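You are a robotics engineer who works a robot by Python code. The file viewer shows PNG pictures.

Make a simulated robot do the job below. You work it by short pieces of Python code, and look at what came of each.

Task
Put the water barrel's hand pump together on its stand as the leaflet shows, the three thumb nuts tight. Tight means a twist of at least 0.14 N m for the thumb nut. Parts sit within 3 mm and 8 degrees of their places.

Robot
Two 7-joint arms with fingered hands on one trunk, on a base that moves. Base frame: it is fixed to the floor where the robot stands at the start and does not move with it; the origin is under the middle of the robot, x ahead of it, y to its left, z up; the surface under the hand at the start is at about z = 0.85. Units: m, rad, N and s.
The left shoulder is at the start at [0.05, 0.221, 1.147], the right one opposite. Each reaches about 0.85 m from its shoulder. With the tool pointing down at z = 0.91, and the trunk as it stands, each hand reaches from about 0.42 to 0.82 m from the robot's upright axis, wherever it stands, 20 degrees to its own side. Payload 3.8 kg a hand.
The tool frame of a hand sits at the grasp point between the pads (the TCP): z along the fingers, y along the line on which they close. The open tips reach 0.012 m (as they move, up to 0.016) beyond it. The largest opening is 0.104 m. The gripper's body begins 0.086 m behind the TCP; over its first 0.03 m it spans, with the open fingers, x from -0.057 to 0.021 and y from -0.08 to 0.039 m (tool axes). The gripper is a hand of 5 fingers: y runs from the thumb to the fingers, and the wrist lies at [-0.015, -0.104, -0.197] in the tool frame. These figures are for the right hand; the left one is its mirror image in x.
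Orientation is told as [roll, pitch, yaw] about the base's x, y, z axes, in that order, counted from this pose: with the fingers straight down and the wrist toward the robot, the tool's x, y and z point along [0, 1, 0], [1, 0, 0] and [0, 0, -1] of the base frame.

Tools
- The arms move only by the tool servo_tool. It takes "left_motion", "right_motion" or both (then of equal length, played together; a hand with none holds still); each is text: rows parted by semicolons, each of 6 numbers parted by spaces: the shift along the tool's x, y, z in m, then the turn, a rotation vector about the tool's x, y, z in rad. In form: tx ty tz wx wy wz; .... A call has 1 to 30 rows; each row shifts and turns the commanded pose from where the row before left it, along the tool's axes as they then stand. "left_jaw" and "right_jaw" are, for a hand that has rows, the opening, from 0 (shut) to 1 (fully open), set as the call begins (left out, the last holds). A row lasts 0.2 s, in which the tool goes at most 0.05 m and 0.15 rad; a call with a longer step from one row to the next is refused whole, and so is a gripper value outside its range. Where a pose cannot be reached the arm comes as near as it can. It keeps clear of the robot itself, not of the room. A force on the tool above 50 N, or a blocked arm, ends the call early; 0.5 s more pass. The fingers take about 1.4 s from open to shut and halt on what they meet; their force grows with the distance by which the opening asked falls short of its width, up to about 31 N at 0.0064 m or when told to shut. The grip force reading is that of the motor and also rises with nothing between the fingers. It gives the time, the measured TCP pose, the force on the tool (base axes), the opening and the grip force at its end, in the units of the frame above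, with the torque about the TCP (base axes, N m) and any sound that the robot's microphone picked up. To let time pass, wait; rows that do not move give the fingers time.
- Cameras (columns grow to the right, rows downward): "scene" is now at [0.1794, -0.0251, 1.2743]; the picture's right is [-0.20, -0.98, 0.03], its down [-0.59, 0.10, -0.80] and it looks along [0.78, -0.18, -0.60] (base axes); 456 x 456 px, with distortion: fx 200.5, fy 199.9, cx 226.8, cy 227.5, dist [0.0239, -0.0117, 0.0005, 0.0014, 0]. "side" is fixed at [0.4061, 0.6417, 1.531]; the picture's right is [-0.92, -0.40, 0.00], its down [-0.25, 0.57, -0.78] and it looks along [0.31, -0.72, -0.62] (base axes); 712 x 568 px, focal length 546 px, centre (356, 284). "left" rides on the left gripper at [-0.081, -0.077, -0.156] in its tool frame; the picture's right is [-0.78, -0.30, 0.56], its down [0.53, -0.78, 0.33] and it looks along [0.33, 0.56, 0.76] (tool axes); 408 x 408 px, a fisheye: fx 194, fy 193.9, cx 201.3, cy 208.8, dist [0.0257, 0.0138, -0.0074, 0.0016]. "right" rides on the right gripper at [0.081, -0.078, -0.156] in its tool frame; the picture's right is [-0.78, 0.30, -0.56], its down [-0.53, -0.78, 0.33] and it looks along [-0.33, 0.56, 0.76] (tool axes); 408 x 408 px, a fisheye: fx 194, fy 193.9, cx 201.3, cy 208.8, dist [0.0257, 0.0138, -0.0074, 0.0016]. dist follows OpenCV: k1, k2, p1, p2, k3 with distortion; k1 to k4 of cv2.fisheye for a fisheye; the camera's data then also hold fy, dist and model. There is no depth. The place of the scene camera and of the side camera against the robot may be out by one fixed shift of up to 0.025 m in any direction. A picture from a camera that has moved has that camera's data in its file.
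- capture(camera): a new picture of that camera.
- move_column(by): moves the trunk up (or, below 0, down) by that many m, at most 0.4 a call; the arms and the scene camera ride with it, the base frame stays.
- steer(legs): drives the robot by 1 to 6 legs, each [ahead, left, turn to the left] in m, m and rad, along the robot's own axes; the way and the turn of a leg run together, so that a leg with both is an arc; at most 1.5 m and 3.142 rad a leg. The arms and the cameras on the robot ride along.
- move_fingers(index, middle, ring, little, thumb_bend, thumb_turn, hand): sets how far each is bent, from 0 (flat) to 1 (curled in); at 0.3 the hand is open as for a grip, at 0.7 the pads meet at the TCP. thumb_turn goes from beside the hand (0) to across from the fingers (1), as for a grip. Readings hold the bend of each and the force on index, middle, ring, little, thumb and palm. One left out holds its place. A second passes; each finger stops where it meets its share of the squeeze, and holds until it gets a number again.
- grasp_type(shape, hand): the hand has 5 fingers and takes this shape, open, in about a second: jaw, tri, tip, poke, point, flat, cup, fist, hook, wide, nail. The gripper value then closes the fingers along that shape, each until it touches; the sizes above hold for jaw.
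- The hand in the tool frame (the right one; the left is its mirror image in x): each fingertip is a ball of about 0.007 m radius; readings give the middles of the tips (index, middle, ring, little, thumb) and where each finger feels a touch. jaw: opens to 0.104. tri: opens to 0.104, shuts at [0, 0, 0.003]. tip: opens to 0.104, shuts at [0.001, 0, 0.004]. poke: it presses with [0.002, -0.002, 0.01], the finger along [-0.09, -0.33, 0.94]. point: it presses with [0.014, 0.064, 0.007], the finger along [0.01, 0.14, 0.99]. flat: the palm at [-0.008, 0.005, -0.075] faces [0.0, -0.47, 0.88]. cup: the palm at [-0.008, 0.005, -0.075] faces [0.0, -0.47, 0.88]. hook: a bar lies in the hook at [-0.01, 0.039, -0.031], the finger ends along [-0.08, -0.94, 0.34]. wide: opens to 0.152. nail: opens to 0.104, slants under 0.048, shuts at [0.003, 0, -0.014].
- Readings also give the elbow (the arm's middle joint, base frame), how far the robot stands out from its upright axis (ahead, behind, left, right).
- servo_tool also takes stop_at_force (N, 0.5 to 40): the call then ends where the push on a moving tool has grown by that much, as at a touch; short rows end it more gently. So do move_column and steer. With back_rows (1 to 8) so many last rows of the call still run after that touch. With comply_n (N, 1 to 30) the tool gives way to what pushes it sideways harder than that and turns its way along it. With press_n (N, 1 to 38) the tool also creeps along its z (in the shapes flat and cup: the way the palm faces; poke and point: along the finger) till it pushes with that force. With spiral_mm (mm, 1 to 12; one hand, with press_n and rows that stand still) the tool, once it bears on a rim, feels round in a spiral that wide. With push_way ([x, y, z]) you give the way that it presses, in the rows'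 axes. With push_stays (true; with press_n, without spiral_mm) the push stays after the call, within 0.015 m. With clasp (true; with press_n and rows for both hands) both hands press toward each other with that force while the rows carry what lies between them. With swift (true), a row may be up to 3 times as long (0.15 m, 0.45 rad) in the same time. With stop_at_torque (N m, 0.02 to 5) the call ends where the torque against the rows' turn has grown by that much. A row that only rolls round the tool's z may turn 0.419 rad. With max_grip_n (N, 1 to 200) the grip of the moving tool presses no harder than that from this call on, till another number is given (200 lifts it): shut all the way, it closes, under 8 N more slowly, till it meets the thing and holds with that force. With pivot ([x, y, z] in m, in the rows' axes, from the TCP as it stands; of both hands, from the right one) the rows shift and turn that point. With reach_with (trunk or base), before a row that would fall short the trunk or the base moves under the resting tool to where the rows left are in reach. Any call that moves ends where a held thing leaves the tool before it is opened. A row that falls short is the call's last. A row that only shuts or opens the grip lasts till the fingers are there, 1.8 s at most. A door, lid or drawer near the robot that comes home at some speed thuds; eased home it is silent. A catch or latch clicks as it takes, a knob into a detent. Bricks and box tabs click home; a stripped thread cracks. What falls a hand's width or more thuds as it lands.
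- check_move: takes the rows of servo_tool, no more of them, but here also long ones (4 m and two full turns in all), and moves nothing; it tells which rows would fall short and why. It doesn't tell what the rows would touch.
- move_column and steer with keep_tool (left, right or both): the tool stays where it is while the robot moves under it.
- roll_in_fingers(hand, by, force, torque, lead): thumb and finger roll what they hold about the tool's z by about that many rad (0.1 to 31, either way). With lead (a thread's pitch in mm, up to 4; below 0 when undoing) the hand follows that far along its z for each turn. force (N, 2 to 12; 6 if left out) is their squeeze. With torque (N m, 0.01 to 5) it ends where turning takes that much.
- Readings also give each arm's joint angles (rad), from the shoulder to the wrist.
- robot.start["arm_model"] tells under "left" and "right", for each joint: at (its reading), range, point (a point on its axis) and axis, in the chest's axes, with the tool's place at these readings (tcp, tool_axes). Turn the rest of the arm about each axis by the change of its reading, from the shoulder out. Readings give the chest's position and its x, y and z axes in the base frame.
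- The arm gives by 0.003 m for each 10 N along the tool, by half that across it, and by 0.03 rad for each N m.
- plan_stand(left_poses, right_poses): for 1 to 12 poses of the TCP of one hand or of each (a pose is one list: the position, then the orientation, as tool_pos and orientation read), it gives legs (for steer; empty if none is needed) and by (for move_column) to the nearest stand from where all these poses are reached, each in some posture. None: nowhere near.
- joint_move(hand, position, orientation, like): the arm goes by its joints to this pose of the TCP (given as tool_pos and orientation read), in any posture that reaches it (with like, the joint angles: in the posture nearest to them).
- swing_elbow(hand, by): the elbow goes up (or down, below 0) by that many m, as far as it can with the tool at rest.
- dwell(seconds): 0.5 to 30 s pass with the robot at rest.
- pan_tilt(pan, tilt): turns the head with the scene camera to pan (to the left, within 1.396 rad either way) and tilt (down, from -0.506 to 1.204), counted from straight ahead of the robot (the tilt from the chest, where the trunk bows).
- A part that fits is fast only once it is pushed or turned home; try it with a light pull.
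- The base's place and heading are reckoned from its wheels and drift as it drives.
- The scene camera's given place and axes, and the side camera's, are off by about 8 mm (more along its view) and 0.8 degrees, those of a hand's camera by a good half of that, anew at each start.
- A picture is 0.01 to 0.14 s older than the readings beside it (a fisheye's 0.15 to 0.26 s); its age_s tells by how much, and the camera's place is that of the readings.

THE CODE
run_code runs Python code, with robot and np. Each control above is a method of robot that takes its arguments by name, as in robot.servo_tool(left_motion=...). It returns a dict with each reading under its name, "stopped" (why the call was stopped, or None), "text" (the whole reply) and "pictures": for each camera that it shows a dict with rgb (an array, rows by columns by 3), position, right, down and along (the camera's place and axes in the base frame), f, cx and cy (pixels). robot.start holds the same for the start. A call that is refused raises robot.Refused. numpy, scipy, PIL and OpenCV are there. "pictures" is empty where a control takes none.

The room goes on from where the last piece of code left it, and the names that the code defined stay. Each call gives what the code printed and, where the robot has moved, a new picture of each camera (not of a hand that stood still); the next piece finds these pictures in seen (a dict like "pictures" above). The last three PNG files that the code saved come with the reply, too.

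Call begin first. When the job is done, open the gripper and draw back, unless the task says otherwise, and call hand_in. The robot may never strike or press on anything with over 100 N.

Request:
begin()

```text
The code runs in /workdir/runs/start0.
time_s: 0.0
left_tool_pos: [0.4743, 0.0131, 1.1233]
left_orientation: [0.0, 0.001, 0.0]
left_force: [0.3, 0.1, -0.3]
left_torque: [0.0, -0.01, 0.01]
left_width: 0.1037
left_finger_force: 0.0
left_shape: jaw
left_bend: [0.3, 0.3, 0.3, 0.3, 0.3, 0.97]
left_finger forces: [0.0, 0.0, 0.0, 0.0, 0.1, 0.0]
left_fingertips: [[-0.0066, 0.0571, 0.0023], [0.0115, 0.0592, 0.0037], [0.0277, 0.0608, -0.0004], [0.0429, 0.0573, -0.0192], [0.0004, -0.0594, 0.002]]
left_joint angles: [1.621, 0.353, -0.955, 1.892, 0.955, -2.011, 1.176]
left_elbow: [0.3351, 0.2976, 1.1363]
right_tool_pos: [0.4771, -0.3623, 1.1438]
right_orientation: [0.0, 0.001, 0.001]
right_force: [-0.8, -0.2, -0.6]
right_torque: [0.0, 0.02, 0.02]
right_width: 0.1035
right_finger_force: 0.1
right_shape: jaw
right_bend: [0.3, 0.3, 0.3, 0.3, 0.3, 0.97]
right_finger forces: [0.1, 0.1, 0.1, 0.0, 0.0, 0.1]
right_fingertips: [[0.0059, 0.0578, 0.0029], [-0.0118, 0.0592, 0.0046], [-0.0283, 0.0589, 0.0005], [-0.0431, 0.0567, -0.0192], [-0.0001, -0.0591, 0.0022]]
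right_joint angles: [0.161, 1.915, 0.365, 1.911, 1.747, -1.213, 0.475]
right_elbow: [0.0767, -0.4925, 1.2563]
trunk travel left (down, up): [-0.225, 0.231]
robot x, y, heading: [0.0012, 0.0012, -0.001]
stands out: [0.553, 0.316, 0.367, 0.567]
chest position: [0.0109, -0.0004, 1.1519]
chest axes: [[0.99, 0.0, -0.1411], [0.0, 1.0, 0.0001], [0.1411, -0.0001, 0.99]]
head pan, tilt: [-0.206, 0.501]
at 0 s; pictures: scene, right, left, side
```

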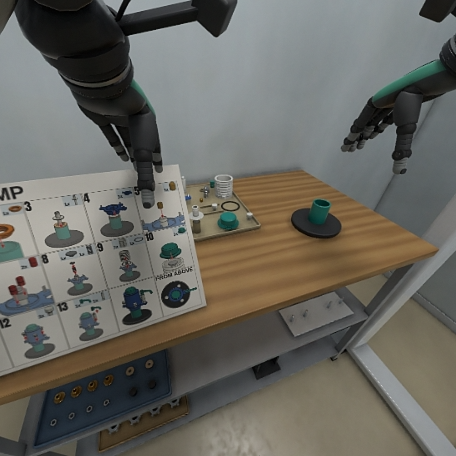

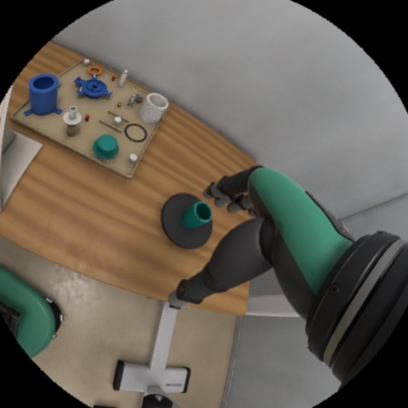

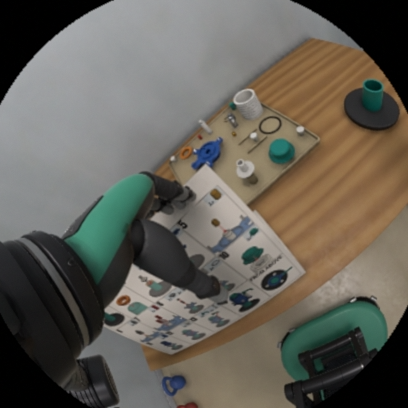

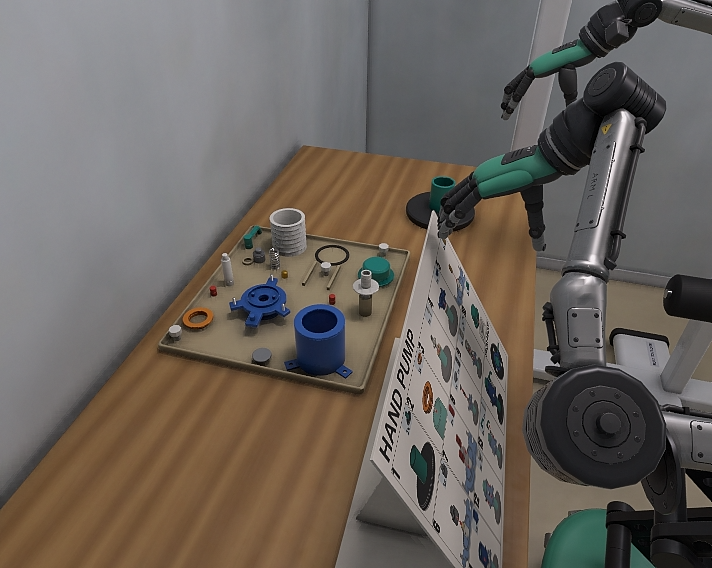

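```python
import cv2, os, json
from PIL import Image
print(robot.start.keys())
for k,p in robot.start['pictures'].items():
    print(k, {a:(b if a!='rgb' else b.shape) for a,b in p.items()})
print(robot.start['arm_model'])
def save(img,name,scale=1,box=None):
    if isinstance(img,dict): img=img['rgb']
    img=np.asarray(img)
    if box is not None:
        x0,y0,x1,y1=box; img=img[y0:y1,x0:x1]
    if scale!=1: img=cv2.resize(img,None,fx=scale,fy=scale,interpolation=cv2.INTER_CUBIC)
    Image.fromarray(img).save(name)
P=robot.start['pictures']
save(P['side'],'a.png',4,(150,180,430,410))
save(P['scene'],'b.png',4,(0,150,260,390))
print([m for m in dir(robot) if not m.startswith('_')])
```

```text
dict_keys(['stopped', 'text', 'time_s', 'left_tool_pos', 'left_orientation', 'left_force', 'left_torque', 'left_width', 'left_finger_force', 'left_shape', 'left_bend', 'left_finger forces', 'left_fingertips', 'left_joint angles', 'left_elbow', 'right_tool_pos', 'right_orientation', 'right_force', 'right_torque', 'right_width', 'right_finger_force', 'right_shape', 'right_bend', 'right_finger forces', 'right_fingertips', 'right_joint angles', 'right_elbow', 'trunk travel left (down, up)', 'robot x, y, heading', 'stands out', 'chest position', 'chest axes', 'head pan, tilt', 'pictures', 'arm_model'])
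scene {'position': array([ 0.1794, -0.0251,  1.2743]), 'right': array([-0.2029, -0.9788,  0.0288]), 'down': array([-0.5893,  0.0986, -0.8018]), 'along': array([ 0.782 , -0.1797, -0.5968]), 'f': 200.5, 'cx': 226.8, 'cy': 227.5, 'fy': 199.9, 'dist': array([ 0.0239, -0.0117,  0.0005,  0.0014,  0.    ]), 'model': 'radial', 'age_s': 0.031, 'rgb': (456, 456, 3)}
right {'position': array([ 0.398 , -0.2812,  1.2997]), 'right': array([ 0.2978, -0.7763,  0.5556]), 'down': array([-0.7766, -0.5355, -0.332 ]), 'along': array([ 0.5552, -0.3327, -0.7623]), 'f': 194.0, 'cx': 201.3, 'cy': 208.8, 'fy': 193.9, 'dist': array([ 0.0257,  0.0138, -0.0074,  0.0016]), 'model': 'fisheye', 'age_s': 0.209, 'rgb': (408, 408, 3)}
left {'position': array([ 0.3975, -0.069 ,  1.2798]), 'right': array([-0.2951, -0.7764, -0.557 ]), 'down': array([-0.7771,  0.5342, -0.3328]), 'along': array([ 0.5559,  0.3345, -0.7609]), 'f': 194.0, 'cx': 201.3, 'cy': 208.8, 'fy': 193.9, 'dist': array([ 0.0257,  0.0138, -0.0074,  0.0016]), 'model': 'fisheye', 'age_s': 0.21, 'rgb': (408, 408, 3)}
side {'position': array([0.4061, 0.6417, 1.531 ]), 'right': array([-0.9187, -0.395 ,  0.    ]), 'down': array([-0.2457,  0.5714, -0.783 ]), 'along': array([ 0.3093, -0.7194, -0.622 ]), 'f': 545.5, 'cx': 356.0, 'cy': 284.0, 'age_s': 0.119, 'rgb': (568, 712, 3)}
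{'left': {'at': [1.62159, 0.35291, -0.95452, 1.89106, 0.95487, -2.0101, 1.17653], 'range': [[-1.15192, 2.96706], [-0.40143, 2.56563], [-2.56563, 2.56563], [0.03491, 2.51327], [-2.86234, 2.86234], [-2.00713, 2.00713], [-3.00197, 3.00197]], 'point': [[0.0397, 0.1522, 0.0002], [0.0397, 0.2212, 0.0002], [0.1218, 0.2515, 0.0044], [0.3208, 0.2995, 0.0317], [0.3436, 0.2143, 0.0959], [0.3312, 0.028, 0.2178], [0.3702, 0.028, 0.1789]], 'axis': [[0.0, -1.0, 0.0001], [-0.0509, 0.0001, 0.9987], [-0.9372, -0.3456, -0.0478], [0.241, -0.5425, -0.8047], [0.0558, 0.8356, -0.5466], [-0.6516, -0.3843, -0.654], [-0.7084, 0.0, 0.7058]], 'slides': [False, False, False, False, False, False, False], 'tcp': [0.4624, 0.013, 0.0372], 'tool_axes': [[-0.0001, 1.0, -0.0001], [0.99, 0.0001, 0.141], [0.141, -0.0001, -0.99]]}, 'right': {'at': [0.16057, 1.9141, 0.36547, 1.91183, 1.74777, -1.21265, 0.47508], 'range': [[-1.15192, 2.96706], [-0.40143, 2.56563], [-2.56563, 2.56563], [0.03491, 2.51327], [-2.86234, 2.86234], [-2.00713, 2.00713], [-3.00197, 3.00197]], 'point': [[0.0397, -0.152, 0.0002], [0.0397, -0.221, 0.0002], [0.035, -0.3035, 0.0294], [0.0496, -0.4924, 0.1115], [0.1445, -0.4725, 0.1615], [0.3309, -0.377, 0.238], [0.3699, -0.377, 0.1992]], 'axis': [[0.0, -1.0, 0.0001], [-0.9871, 0.0, -0.16], [-0.0539, -0.9416, 0.3323], [-0.4935, 0.3144, 0.8109], [0.8361, 0.4283, 0.3427], [0.3228, -0.8893, 0.324], [0.7085, 0.0, -0.7057]], 'slides': [False, False, False, False, False, False, False], 'tcp': [0.4622, -0.362, 0.0574], 'tool_axes': [[0.0, 1.0, 0.0], [0.99, 0.0, 0.1411], [0.1411, 0.0, -0.99]]}}
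['Refused', 'start']
at 0 s; pictures: a.png, b.png
```

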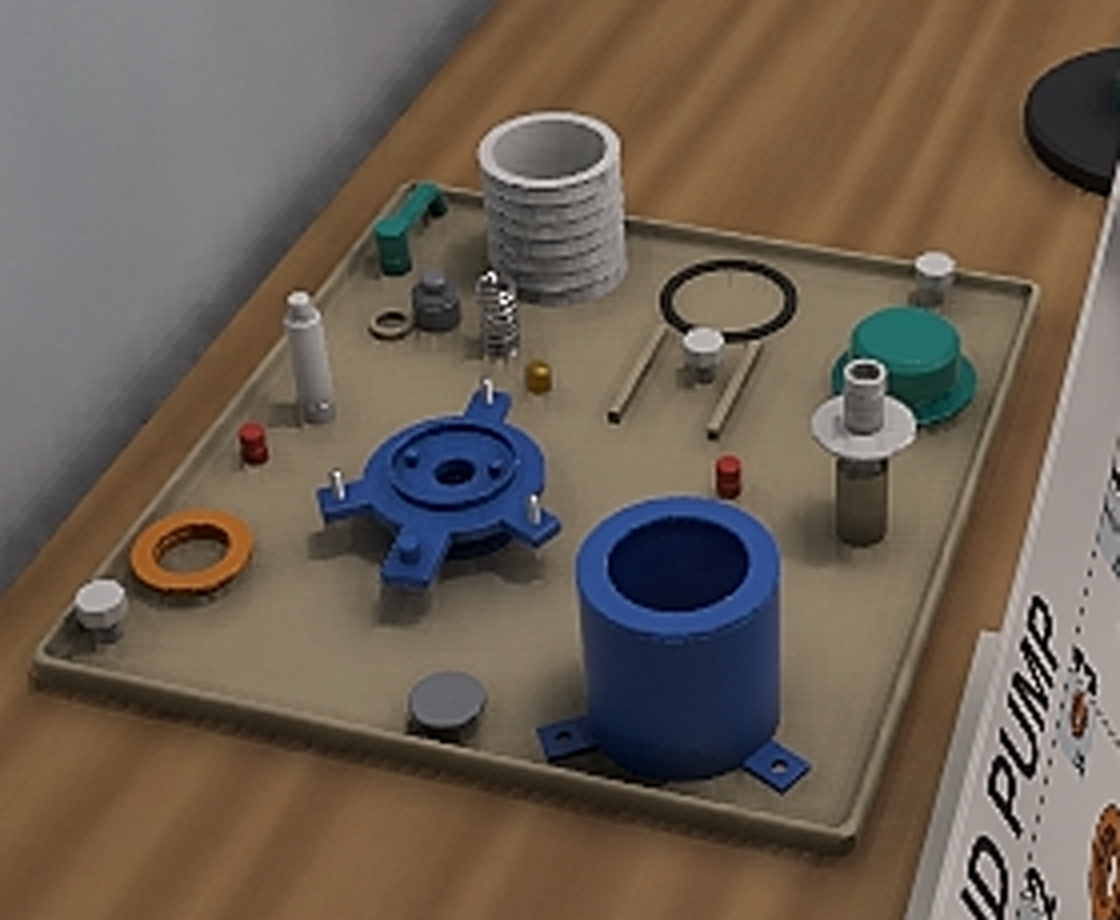

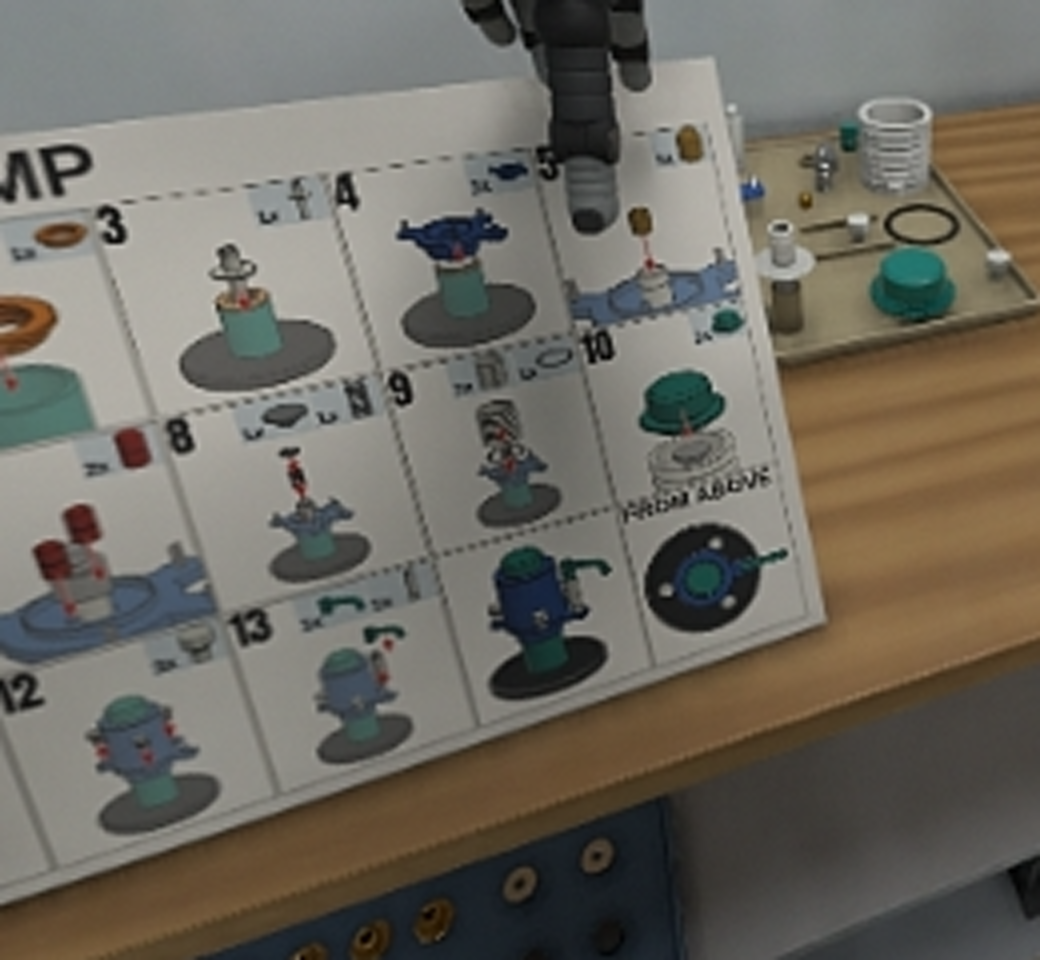

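```python
from scipy.spatial.transform import Rotation as Rot
import time
R0=np.array([[0,1,0],[1,0,0],[0,0,-1.]]).T
def ori2R(o): return Rot.from_euler('xyz',o).as_matrix()@R0
def R2ori(R): return Rot.from_matrix(R@R0.T).as_euler('xyz')
S=dict(robot.start)
def upd(r):
    for k,v in r.items():
        if k!='pictures': S[k]=v
    return r
def pose(h): return np.array(S[h+'_tool_pos'],float), ori2R(S[h+'_orientation'])
def camR(p): return np.array([p['right'],p['down'],p['along']],float).T
def proj(p,X):
    X=np.atleast_2d(np.asarray(X,float)); c=(X-np.array(p['position']))@camR(p)
    fx=p['f']; fy=p.get('fy',fx); m=p.get('model')
    if m=='fisheye':
        r=np.hypot(c[:,0],c[:,1]); th=np.arctan2(r,c[:,2]); k=p['dist']
        td=th*(1+k[0]*th**2+k[1]*th**4+k[2]*th**6+k[3]*th**8); s=td/np.maximum(r,1e-12)
        x,y=c[:,0]*s,c[:,1]*s
    else:
        x,y=c[:,0]/c[:,2],c[:,1]/c[:,2]
        if m=='radial':
            k1,k2,p1,p2,k3=p['dist']; r2=x*x+y*y; s=1+k1*r2+k2*r2**2+k3*r2**3
            x,y=x*s+2*p1*x*y+p2*(r2+2*x*x), y*s+p1*(r2+2*y*y)+2*p2*x*y
    return np.stack([fx*x+p['cx'],fy*y+p['cy']],1)
def ray(p,uv):
    uv=np.atleast_2d(np.asarray(uv,float)); fx=p['f']; fy=p.get('fy',fx); m=p.get('model')
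    x=(uv[:,0]-p['cx'])/fx; y=(uv[:,1]-p['cy'])/fy
    if m=='fisheye':
        td=np.hypot(x,y); th=td.copy(); k=p['dist']
        for _ in range(20): th=td/(1+k[0]*th**2+k[1]*th**4+k[2]*th**6+k[3]*th**8)
        s=np.sin(th)/np.maximum(td,1e-12); c=np.stack([x*s,y*s,np.cos(th)],1)
    else:
        if m=='radial':
            k1,k2,p1,p2,k3=p['dist']; x0,y0=x.copy(),y.copy()
            for _ in range(20):
                r2=x*x+y*y; s=1+k1*r2+k2*r2**2+k3*r2**3
                x,y=(x0-2*p1*x*y-p2*(r2+2*x*x))/s,(y0-p1*(r2+2*y*y)-2*p2*x*y)/s
        c=np.stack([x,y,np.ones_like(x)],1); c/=np.linalg.norm(c,axis=1)[:,None]
    return c@camR(p).T
def onz(p,uv,z):
    d=ray(p,uv); o=np.array(p['position']); t=(z-o[2])/d[:,2]
    X=o+d*t[:,None]
    return X[0] if np.ndim(uv)==1 else X
def tri(obs):
    A=np.zeros((3,3)); b=np.zeros(3)
    for p,uv in obs:
        d=ray(p,uv)[0]; M=np.eye(3)-np.outer(d,d); A+=M; b+=M@np.array(p['position'])
    X=np.linalg.solve(A,b)
    return X,[np.round(proj(p,X)[0]-np.array(uv),1) for p,uv in obs]
def cap(c):
    r=robot.capture(camera=c); upd(r); return r['pictures'][c]
np.set_printoptions(precision=4,suppress=True,linewidth=160)
r=upd(robot.pan_tilt(pan=0.55,tilt=0.6))
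print(r['text'])
p=cap('scene')
save(p,'a.png',2.5)
```

```text
time_s: 1.5
left_tool_pos: [0.4743, 0.0131, 1.1234]
left_orientation: [0.0, 0.001, 0.0]
left_force: [-0.3, 0.8, 0.7]
left_torque: [-0.04, 0.02, 0.0]
left_width: 0.1037
left_finger_force: 0.0
left_shape: jaw
left_bend: [0.3, 0.3, 0.3, 0.3, 0.3, 0.97]
left_finger forces: [0.0, 0.1, 0.0, 0.0, 0.0, 0.1]
left_fingertips: [[-0.0066, 0.0571, 0.0023], [0.0115, 0.0592, 0.0037], [0.0277, 0.0608, -0.0004], [0.0429, 0.0573, -0.0192], [0.0004, -0.0594, 0.002]]
left_joint angles: [1.621, 0.353, -0.955, 1.892, 0.955, -2.011, 1.176]
left_elbow: [0.3351, 0.2976, 1.1363]
right_tool_pos: [0.477, -0.3623, 1.1438]
right_orientation: [0.0, 0.001, 0.001]
right_force: [-0.3, -0.3, 0.1]
right_torque: [0.02, -0.03, -0.05]
right_width: 0.1035
right_finger_force: 0.1
right_shape: jaw
right_bend: [0.3, 0.3, 0.3, 0.3, 0.3, 0.97]
right_finger forces: [0.1, 0.0, 0.0, 0.0, 0.0, 0.0]
right_fingertips: [[0.0059, 0.0578, 0.0029], [-0.0118, 0.0592, 0.0046], [-0.0283, 0.0589, 0.0005], [-0.0431, 0.0567, -0.0192], [-0.0001, -0.0591, 0.0022]]
right_joint angles: [0.161, 1.915, 0.365, 1.911, 1.747, -1.213, 0.475]
right_elbow: [0.0767, -0.4925, 1.2563]
trunk travel left (down, up): [-0.225, 0.231]
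robot x, y, heading: [0.0012, 0.0012, -0.001]
stands out: [0.553, 0.316, 0.367, 0.567]
chest position: [0.0109, -0.0004, 1.1519]
chest axes: [[0.99, 0.0, -0.141], [0.0, 1.0, 0.0001], [0.141, -0.0001, 0.99]]
head pan, tilt: [0.552, 0.6]
at 2 s; pictures: scene, side, a.png
```

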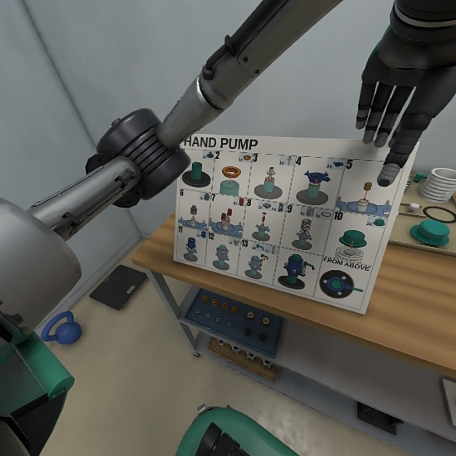

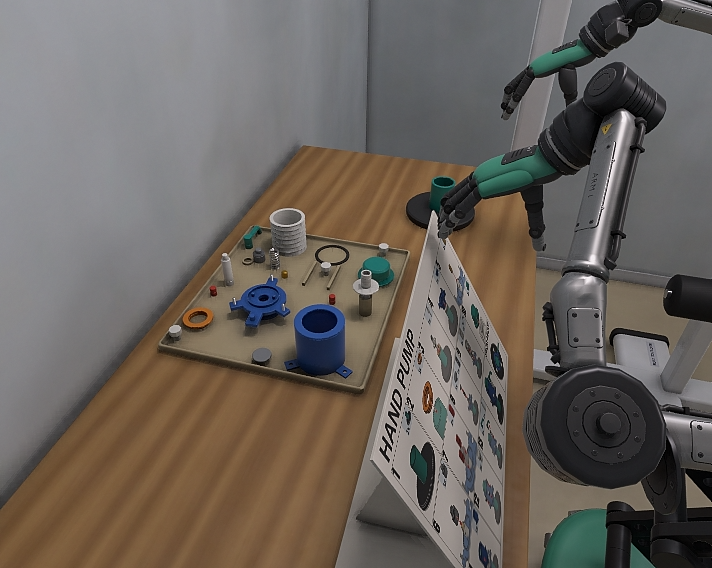

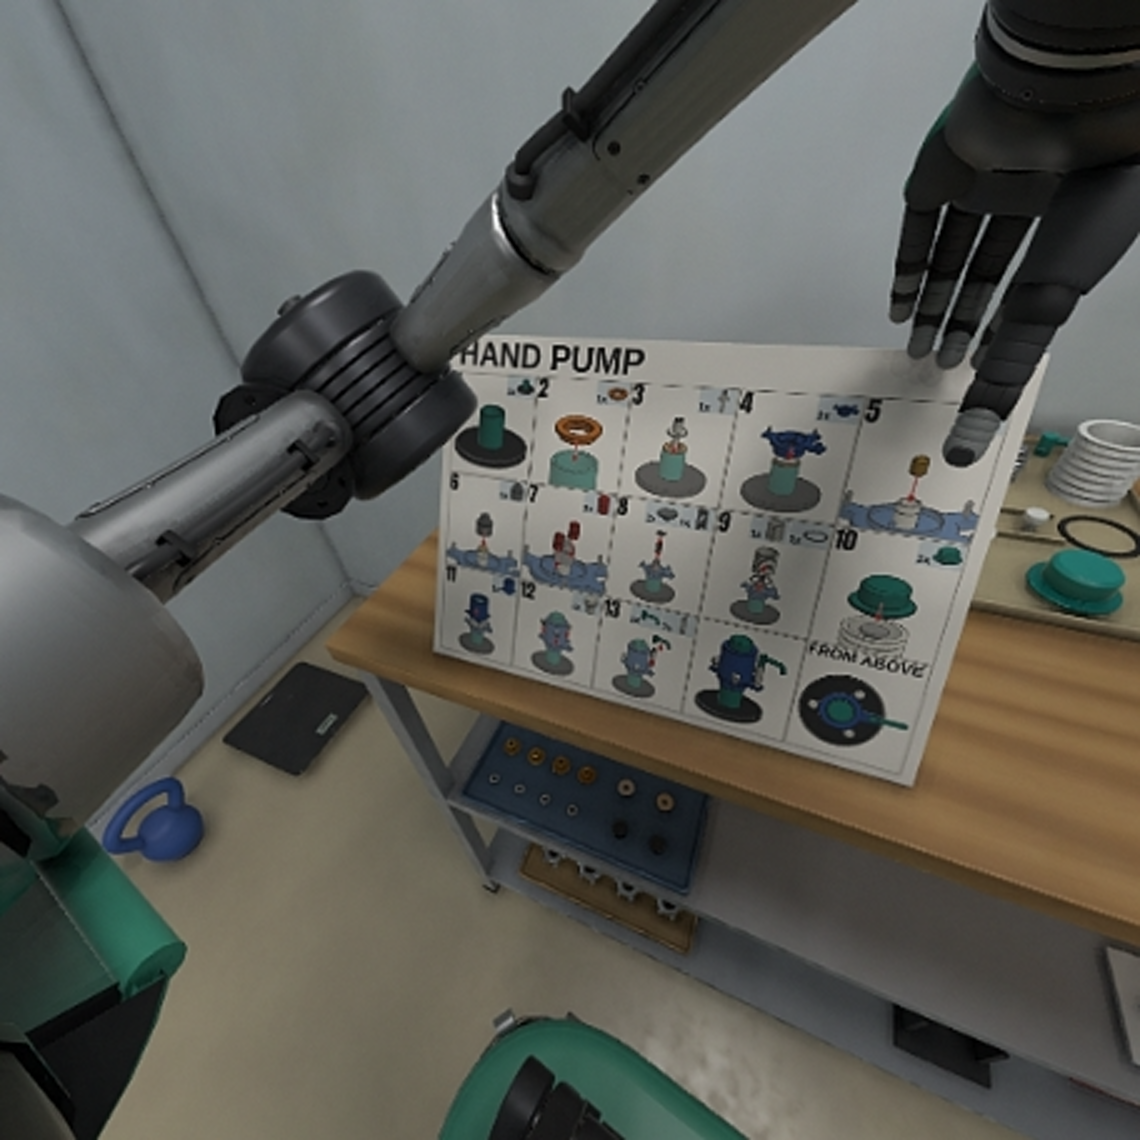

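```python
pS=p; s0=P['scene']; sd=P['side']
print('TR',tri([(s0,(178.5,164.5)),(sd,(433,211)),(P['left'],(206,165))]))
print('BR',tri([(s0,(206,305)),(pS,(365,314)),(sd,(508,357)),(P['left'],(305,272))]))
print('BR on z', onz(pS,(365,314),0.85), 'BL',onz(pS,(174,261),0.85))
print('TL',tri([(sd,(372,460)),(pS,(178,134))]))
print('stand top',tri([(s0,(321,203)),(sd,(443,181)),(P['left'],(373,86)),(P['right'],(202,211))]))
print('bellows top',tri([(s0,(223.5,178)),(sd,(287.5,217)),(P['left'],(244,98)),(P['right'],(157,101))]))
print('cap top',tri([(s0,(228,216)),(sd,(376,264)),(P['left'],(281,148)),(P['right'],(107,144))]))
for uv in [(159,346),(362,388),(409,251),(252,226)]: print(onz(sd,uv,0.86))
```

```text
TR (array([ 0.5676, -0.02  ,  1.1304]), [array([2.9, 4.8]), array([ 2.5, -0.3]), array([-8.9, -3.9])])
BR (array([ 0.4283, -0.0438,  0.8742]), [array([0.7, 1.7]), array([0.8, 1.7]), array([-1.7, -2.7]), array([-2.6,  0.6])])
BR on z [ 0.448  -0.0487  0.85  ] BL [0.366  0.3916 0.85  ]
TL (array([0.495 , 0.3991, 1.1396]), [array([1.3, 2.8]), array([ 0.8, -0.7])])
stand top (array([ 0.653 , -0.4316,  0.9576]), [array([-0.8,  3.8]), array([2.2, 1.2]), array([ 0.8, -4.6]), array([ 0.4, -3.9])])
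bellows top (array([ 0.9009, -0.1735,  0.9473]), [array([0.6, 4.3]), array([2.9, 2.5]), array([-2.4, -4.2]), array([ 0.9, -3.1])])
cap top (array([ 0.6977, -0.1523,  0.9061]), [array([1.5, 4.5]), array([3.8, 1.3]), array([-2.3, -3.6]), array([ 0.9, -4.8])])
[0.9848 0.1587 0.86  ]
[0.6256 0.1068 0.86  ]
[ 0.6804 -0.2835  0.86  ]
[ 1.042  -0.2362  0.86  ]
at 2 s; pictures: none, as the robot has not moved
```

```python
def rows_between(p0,Ra,p1,Rb,step=0.04,astep=0.13,nmin=1):
    rv=Rot.from_matrix(Ra.T@Rb).as_rotvec(); d=np.asarray(p1,float)-p0
    n=max(nmin,int(np.ceil(np.linalg.norm(d)/step-1e-9)),int(np.ceil(np.linalg.norm(rv)/astep-1e-9)))
    rows=[];R=Ra.copy()
    for i in range(n):
        rows.append(np.r_[R.T@d/n,rv/n]); R=R@Rot.from_rotvec(rv/n).as_matrix()
    return rows
def fmt(rows): return '; '.join(' '.join('%.5f'%v for v in r) for r in rows)
def brief(h,r=None):
    s='%s t=%.0f pos %s ori %s F %s T %s w %.4f grip %.1f'%(h,S['time_s'],S[h+'_tool_pos'],S[h+'_orientation'],S[h+'_force'],S[h+'_torque'],S[h+'_width'],S[h+'_finger_force'])
    if r is not None and r.get('stopped'): s+=' STOPPED: '+str(r['stopped'])
    print(s)
def servo(h,rows,jaw=None,**kw):
    a={h+'_motion':fmt(rows)}
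    if jaw is not None: a[h+'_jaw']=float(jaw)
    r=robot.servo_tool(**a,**kw); upd(r); return r
def move(h,p=None,R=None,jaw=None,step=0.04,astep=0.13,quiet=False,nmin=1,**kw):
    p0,Ra=pose(h)
    if p is None: p=p0
    if R is None: R=Ra
    R=np.asarray(R,float)
    if R.shape==(3,): R=ori2R(R)
    rows=rows_between(p0,Ra,p,R,step,astep,nmin)
    for i in range(0,len(rows),30):
        r=servo(h,rows[i:i+30],jaw,**kw)
        if r['stopped']: break
    if not quiet or r['stopped']: brief(h,r)
    return r
def check(h,p,R):
    p0,Ra=pose(h); R=np.asarray(R,float)
    if R.shape==(3,): R=ori2R(R)
    rows=rows_between(p0,Ra,p,R)
    if len(rows)>30: rows=rows_between(p0,Ra,p,R,0.1,0.3)
    r=robot.check_move(**{h+'_motion':fmt(rows)}); return r
AM=robot.start['arm_model']
def fk(h,q=None):
    m=AM[h]; q=np.array(S[h+'_joint angles'] if q is None else q)
    T=np.eye(4); pts=[]
    for i in range(7):
        a=np.array(m['axis'][i]); a/=np.linalg.norm(a); c=np.array(m['point'][i])
        pts.append((T@np.r_[c,1])[:3])
        Ti=np.eye(4); Ti[:3,:3]=Rot.from_rotvec(a*(q[i]-m['at'][i])).as_matrix(); Ti[:3,3]=c-Ti[:3,:3]@c
        T=T@Ti
    pts.append((T@np.r_[m['tcp'],1])[:3])
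    C=np.array(S['chest axes']).T; c0=np.array(S['chest position'])
    return np.array(pts)@C.T+c0, C@T[:3,:3]@np.array(m['tool_axes']).T
print(fk('left')); 
r=move('left',[0.42,0.013,1.21])
print(r['text']); print(r['pictures'].keys())
print(check('left',[0.36,0.15,1.1],[0,-0.6,0]))
```

```text
(array([[0.0502, 0.1518, 1.1465],
       [0.0502, 0.2208, 1.1465],
       [0.1321, 0.2511, 1.1391],
       [0.333 , 0.2991, 1.1379],
       [0.3645, 0.2139, 1.1982],
       [0.3693, 0.0275, 1.3205],
       [0.4024, 0.0275, 1.2764],
       [0.4736, 0.0127, 1.1231]]), array([[ 0.0006,  1.    , -0.0007],
       [ 1.    , -0.0006,  0.0016],
       [ 0.0016, -0.0007, -1.    ]]))
left t=3 pos [0.421, 0.0108, 1.2095] ori [0.0, 0.001, 0.0] F [0.1, -0.4, -0.1] T [0.04, 0.02, 0.01] w 0.1037 grip 0.0
time_s: 3.4
left_tool_pos: [0.421, 0.0108, 1.2095]
left_orientation: [0.0, 0.001, 0.0]
left_force: [0.1, -0.4, -0.1]
left_torque: [0.04, 0.02, 0.01]
left_width: 0.1037
left_finger_force: 0.0
left_shape: jaw
left_bend: [0.3, 0.3, 0.3, 0.3, 0.3, 0.97]
left_finger forces: [0.0, 0.0, 0.0, 0.1, 0.0, 0.1]
left_fingertips: [[-0.0066, 0.0571, 0.0023], [0.0115, 0.0592, 0.0037], [0.0277, 0.0608, -0.0004], [0.0429, 0.0573, -0.0192], [0.0004, -0.0594, 0.002]]
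left_joint angles: [2.005, 0.4, -1.063, 1.855, 1.339, -2.0, 1.321]
left_elbow: [0.3125, 0.311, 1.2429]
right_tool_pos: [0.477, -0.362, 1.1441]
right_orientation: [0.0, 0.001, 0.001]
right_force: [-0.2, -1.2, -0.1]
right_torque: [-0.02, -0.02, 0.0]
right_width: 0.1036
right_finger_force: 0.0
right_shape: jaw
right_bend: [0.3, 0.3, 0.3, 0.3, 0.3, 0.97]
right_finger forces: [0.1, 0.0, 0.0, 0.1, 0.1, 0.1]
right_fingertips: [[0.0059, 0.0578, 0.0029], [-0.0118, 0.0592, 0.0046], [-0.0283, 0.0589, 0.0005], [-0.0431, 0.0567, -0.0192], [-0.0001, -0.0591, 0.0022]]
right_joint angles: [0.155, 1.911, 0.368, 1.913, 1.745, -1.213, 0.476]
right_elbow: [0.0767, -0.4925, 1.2563]
left joints allow a turn about the tool's z of: [2.618, -1.745]
trunk travel left (down, up): [-0.225, 0.231]
robot x, y, heading: [0.0012, 0.0012, -0.001]
stands out: [0.553, 0.316, 0.38, 0.567]
chest position: [0.0107, -0.0, 1.154]
chest axes: [[0.9901, 0.0, -0.1401], [0.0, 1.0, 0.0], [0.1401, 0.0, 0.9901]]
head pan, tilt: [0.552, 0.6]
dict_keys([])
{'stopped': None, 'text': 'left hand would fall short: row 3, 4, 5 (row 3: joint 4 at its end (1 is at the shoulder); short by 0.003 m and 0.017 rad; the last pose is in reach with the trunk moved by -0.2 m; with reach_with the robot looks for a place from which the rows are in reach)\nleft fingertips at the last pose, as now bent (base frame): [[0.409, 0.146, 1.131], [0.41, 0.163, 1.131], [0.409, 0.18, 1.135], [0.395, 0.195, 1.149], [0.312, 0.152, 1.066]]', 'left hand would fall short': 'row 3, 4, 5 (row 3: joint 4 at its end (1 is at the shoulder); short by 0.003 m and 0.017 rad; the last pose is in reach with the trunk moved by -0.2 m; with reach_with the robot looks for a place from which the rows are in reach)', 'left fingertips at the last pose, as now bent (base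 frame)': [[0.409, 0.146, 1.131], [0.41, 0.163, 1.131], [0.409, 0.18, 1.135], [0.395, 0.195, 1.149], [0.312, 0.152, 1.066]], 'pictures': {}}
at 3 s; pictures: scene, left, side
```

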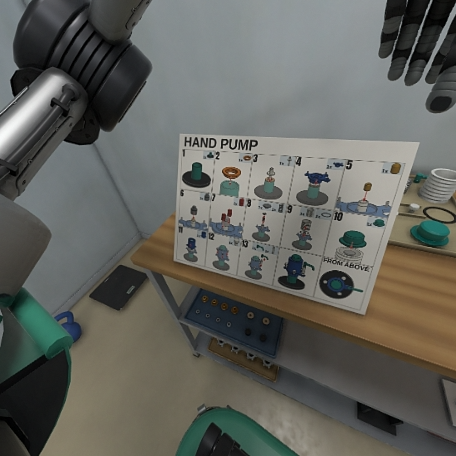

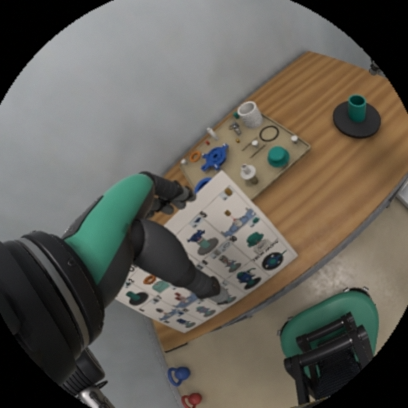

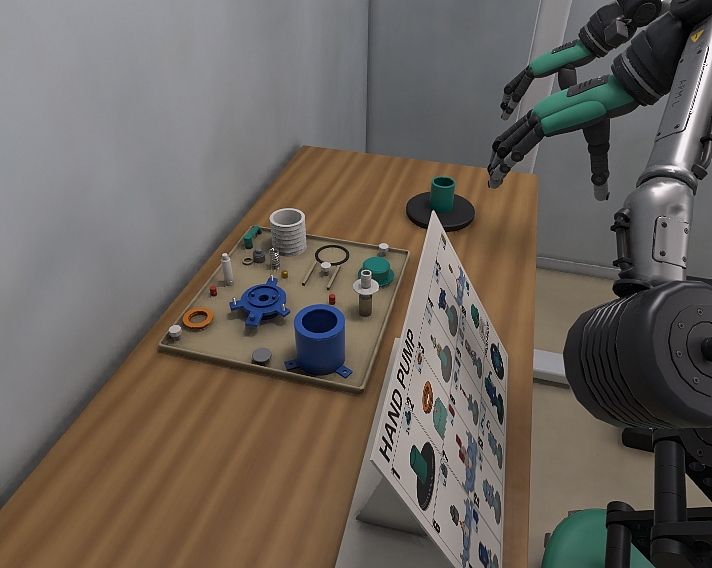

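```python
pS2=cap('scene')
ims=[]
for pan,tilt in [(1.39,0.9),(-1.39,0.9),(-0.6,0.9),(0,1.15)]:
    upd(robot.pan_tilt(pan=pan,tilt=tilt)); ims.append(cap('scene'))
save(np.vstack([np.hstack([ims[0]['rgb'],ims[1]['rgb']]),np.hstack([ims[2]['rgb'],ims[3]['rgb']])]),'a.png',1.5)
look=ims
```

```text
at 11 s; pictures: scene, side, a.png
```

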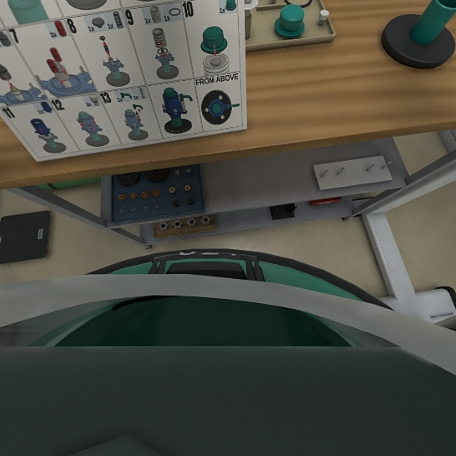

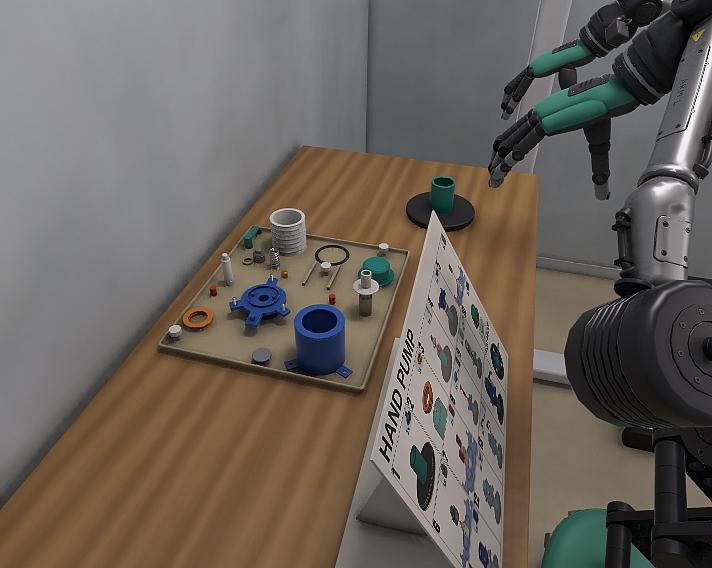

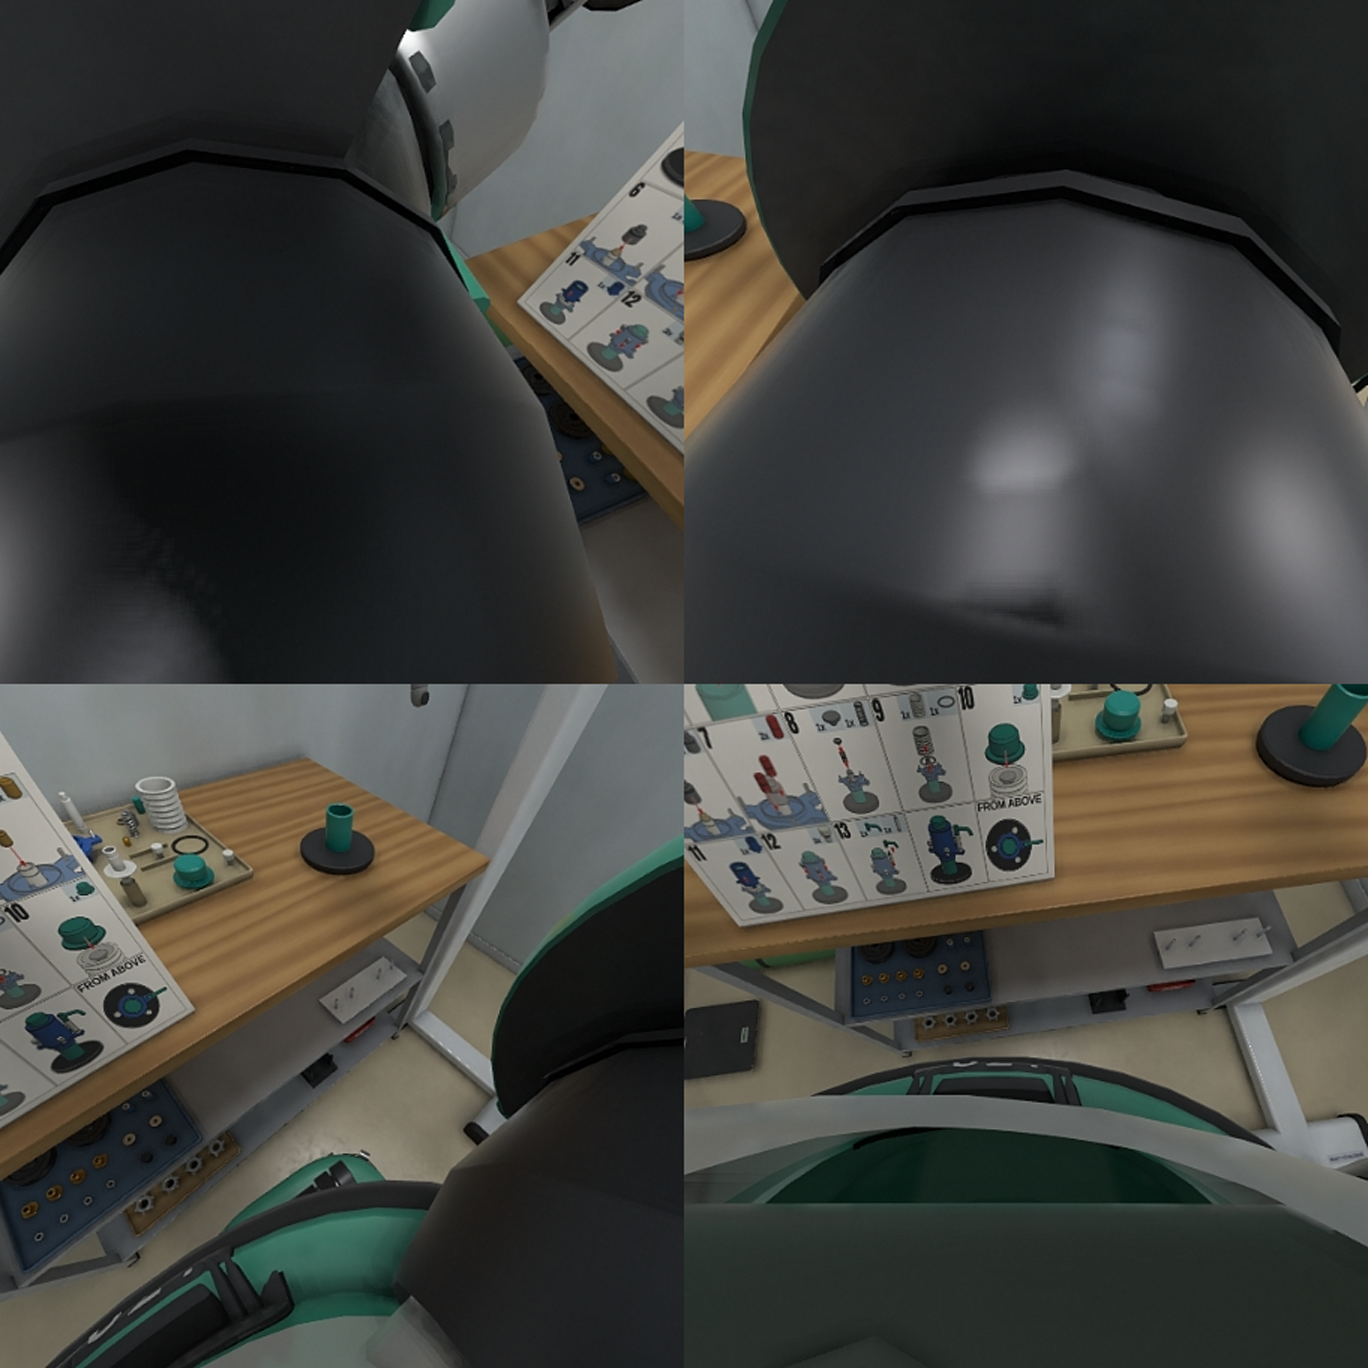

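```python
def rect(p,c,ex,ey,w,h,res):
    # picture of plane: columns along ex, rows along ey, centred on c
    nx,ny=int(round(w/res)),int(round(h/res))
    u=(np.arange(nx)-(nx-1)/2)*res; v=(np.arange(ny)-(ny-1)/2)*res
    X=np.asarray(c,float)+u[None,:,None]*np.asarray(ex,float)+v[:,None,None]*np.asarray(ey,float)
    Xf=X.reshape(-1,3); uv=proj(p,Xf)
    cz=(Xf-np.array(p['position'])); cz=cz@np.array(p['along'])/np.linalg.norm(cz,axis=1)
    uv[cz<0.4]=-10
    uv=uv.reshape(ny,nx,2).astype(np.float32)
    return cv2.remap(np.asarray(p['rgb']),uv[...,0],uv[...,1],cv2.INTER_CUBIC)
def top(p,cx,cy,z,w,h,res,grid=None):
    im=rect(p,[cx,cy,z],[0,-1,0],[-1,0,0],w,h,res).copy()
    if grid:
        ny,nx=im.shape[:2]
        for y in np.arange(np.ceil((cy-w/2)/grid),np.floor((cy+w/2)/grid)+1)*grid:
            u=int(round((cy-y)/res+(nx-1)/2)); 
            im[::4,min(max(u,0),nx-1)]=(255,255,0); cv2.putText(im,'%.3g'%(round(y,4)),(u+2,12),0,0.4,(255,255,0),1)
        for x in np.arange(np.ceil((cx-h/2)/grid),np.floor((cx+h/2)/grid)+1)*grid:
            v=int(round((cx-x)/res+(ny-1)/2)); 
            im[min(max(v,0),ny-1),::4]=(255,255,0); cv2.putText(im,'%.3g'%(round(x,4)),(2,v-2),0,0.4,(255,255,0),1)
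    return im
pr=cap('right'); pl=cap('left')
save(np.hstack([top(pr,0.2,-0.4,0,2.6,2.6,0.004,0.2),top(pl,0.2,0.2,0,2.6,2.6,0.004,0.2)]),'a.png')
save(top(sd,0.75,-0.1,0.87,1.3,0.9,0.0012,0.1),'b.png')
print('pole', tri([(s0,(400,285)),(look[2],(315,135))]))
```

```text
pole (array([ 0.2734, -0.2777,  1.0847]), [array([22.5,  5.3]), array([-16.4,   0.9])])
at 11 s; pictures: a.png, b.png
```

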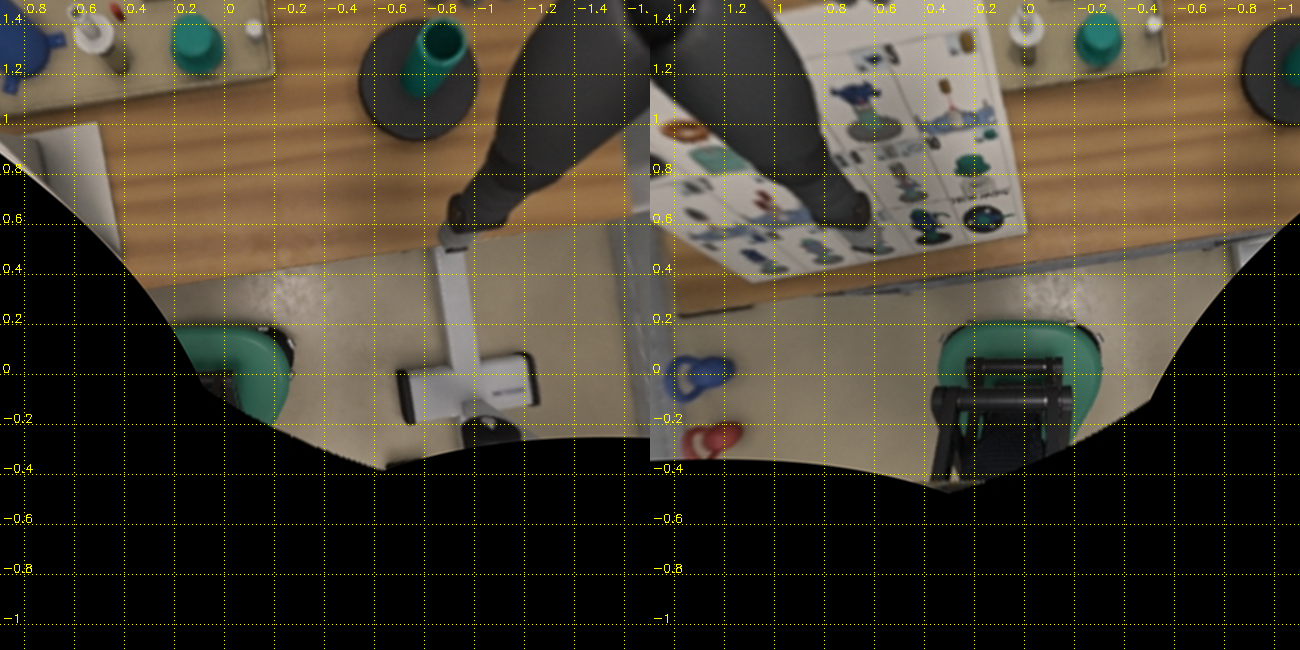

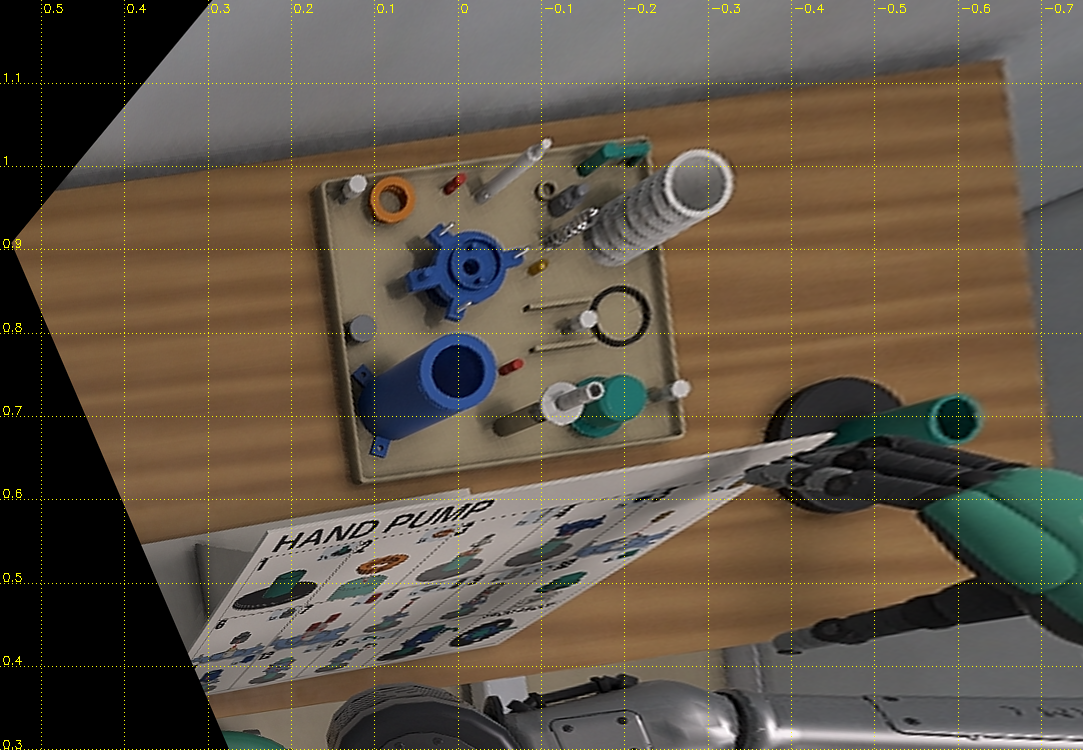

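```python
upd(robot.pan_tilt(pan=0.4,tilt=0.4))
move('left',[0.45,0.10,1.25])
r=upd(robot.move_column(by=-0.12,keep_tool='both')); print(r['text'])
p=cap('scene'); print(p['position'])
print(fk('left')[0])
```

```text
left t=13 pos [0.4477, 0.1034, 1.2515] ori [-0.002, 0.002, 0.0] F [-0.2, -0.3, -0.7] T [0.01, -0.01, -0.02] w 0.1037 grip 0.0
time_s: 15.9
left_tool_pos: [0.4482, 0.1029, 1.2515]
left_orientation: [0.0, 0.001, 0.0]
left_force: [0.1, -0.3, -0.4]
left_torque: [-0.01, -0.03, 0.0]
left_width: 0.1037
left_finger_force: 0.1
left_shape: jaw
left_bend: [0.3, 0.3, 0.3, 0.3, 0.3, 0.97]
left_finger forces: [0.0, 0.0, 0.1, 0.0, 0.0, 0.0]
left_fingertips: [[-0.0066, 0.0571, 0.0023], [0.0115, 0.0592, 0.0037], [0.0277, 0.0608, -0.0004], [0.0429, 0.0573, -0.0192], [0.0004, -0.0594, 0.002]]
left_joint angles: [2.74, 0.504, -1.248, 1.388, 1.679, -2.012, 0.935]
left_elbow: [0.2709, 0.3394, 1.2139]
right_tool_pos: [0.4769, -0.3612, 1.145]
right_orientation: [0.0, 0.0, 0.001]
right_force: [0.4, 0.0, 0.0]
right_torque: [0.02, 0.0, -0.01]
right_width: 0.1036
right_finger_force: 0.0
right_shape: jaw
right_bend: [0.3, 0.3, 0.3, 0.3, 0.3, 0.97]
right_finger forces: [0.0, 0.0, 0.0, 0.1, 0.0, 0.0]
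right_fingertips: [[0.0059, 0.0578, 0.0029], [-0.0118, 0.0592, 0.0046], [-0.0283, 0.0589, 0.0005], [-0.0431, 0.0567, -0.0192], [-0.0001, -0.0591, 0.0022]]
right_joint angles: [0.401, 2.07, 0.592, 1.677, 1.981, -1.496, 0.368]
right_elbow: [0.1114, -0.4689, 1.1613]
trunk travel left (down, up): [-0.105, 0.351]
robot x, y, heading: [0.0012, 0.0012, -0.001]
stands out: [0.553, 0.316, 0.414, 0.544]
chest position: [0.0631, -0.0003, 1.0191]
chest axes: [[0.9485, 0.0, -0.3167], [0.0, 1.0, 0.0001], [0.3167, -0.0001, 0.9485]]
head pan, tilt: [0.4, 0.4]
[0.2498 0.0487 1.1223]
[[0.1008 0.1519 1.0067]
 [0.1008 0.2209 1.0067]
 [0.1516 0.2632 1.0642]
 [0.272  0.3374 1.2147]
 [0.3064 0.2793 1.3005]
 [0.3443 0.1168 1.4484]
 [0.3775 0.1168 1.4044]
 [0.449  0.102  1.2512]]
at 16 s; pictures: scene, left, side
```

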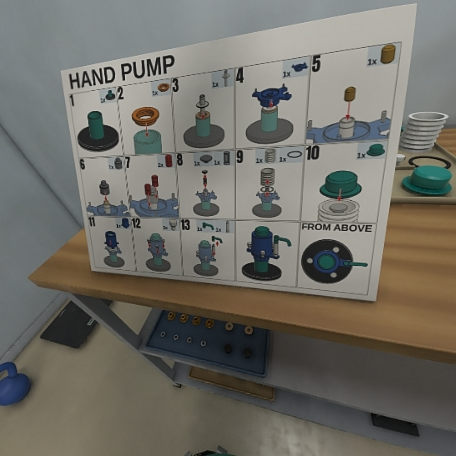

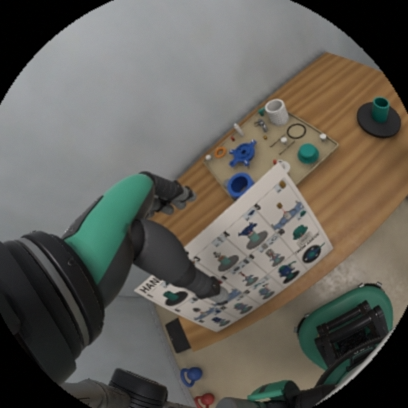

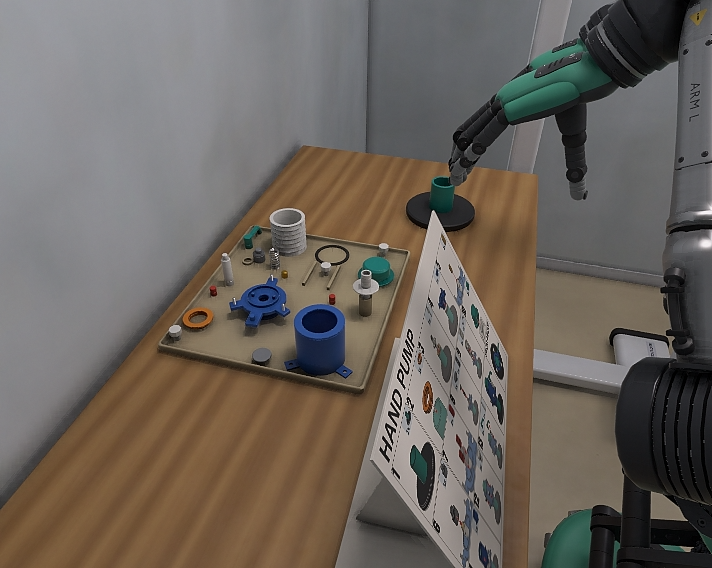

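```python
pA=p
TR,_=tri([(pA,(417,3)),(pS2,(420,142))]); 
r=upd(robot.steer(legs=[[0.02,0.16,0]])); print(r['stopped'],S['robot x, y, heading'],S['stands out'])
upd(robot.pan_tilt(pan=0.17,tilt=0.3)); pB=cap('scene')
save(pB,'a.png',3)
```

```text
None [0.0166, 0.1583, -0.003] [0.553, 0.34, 0.416, 0.543]
at 19 s; pictures: scene, right, left, side, a.png
```

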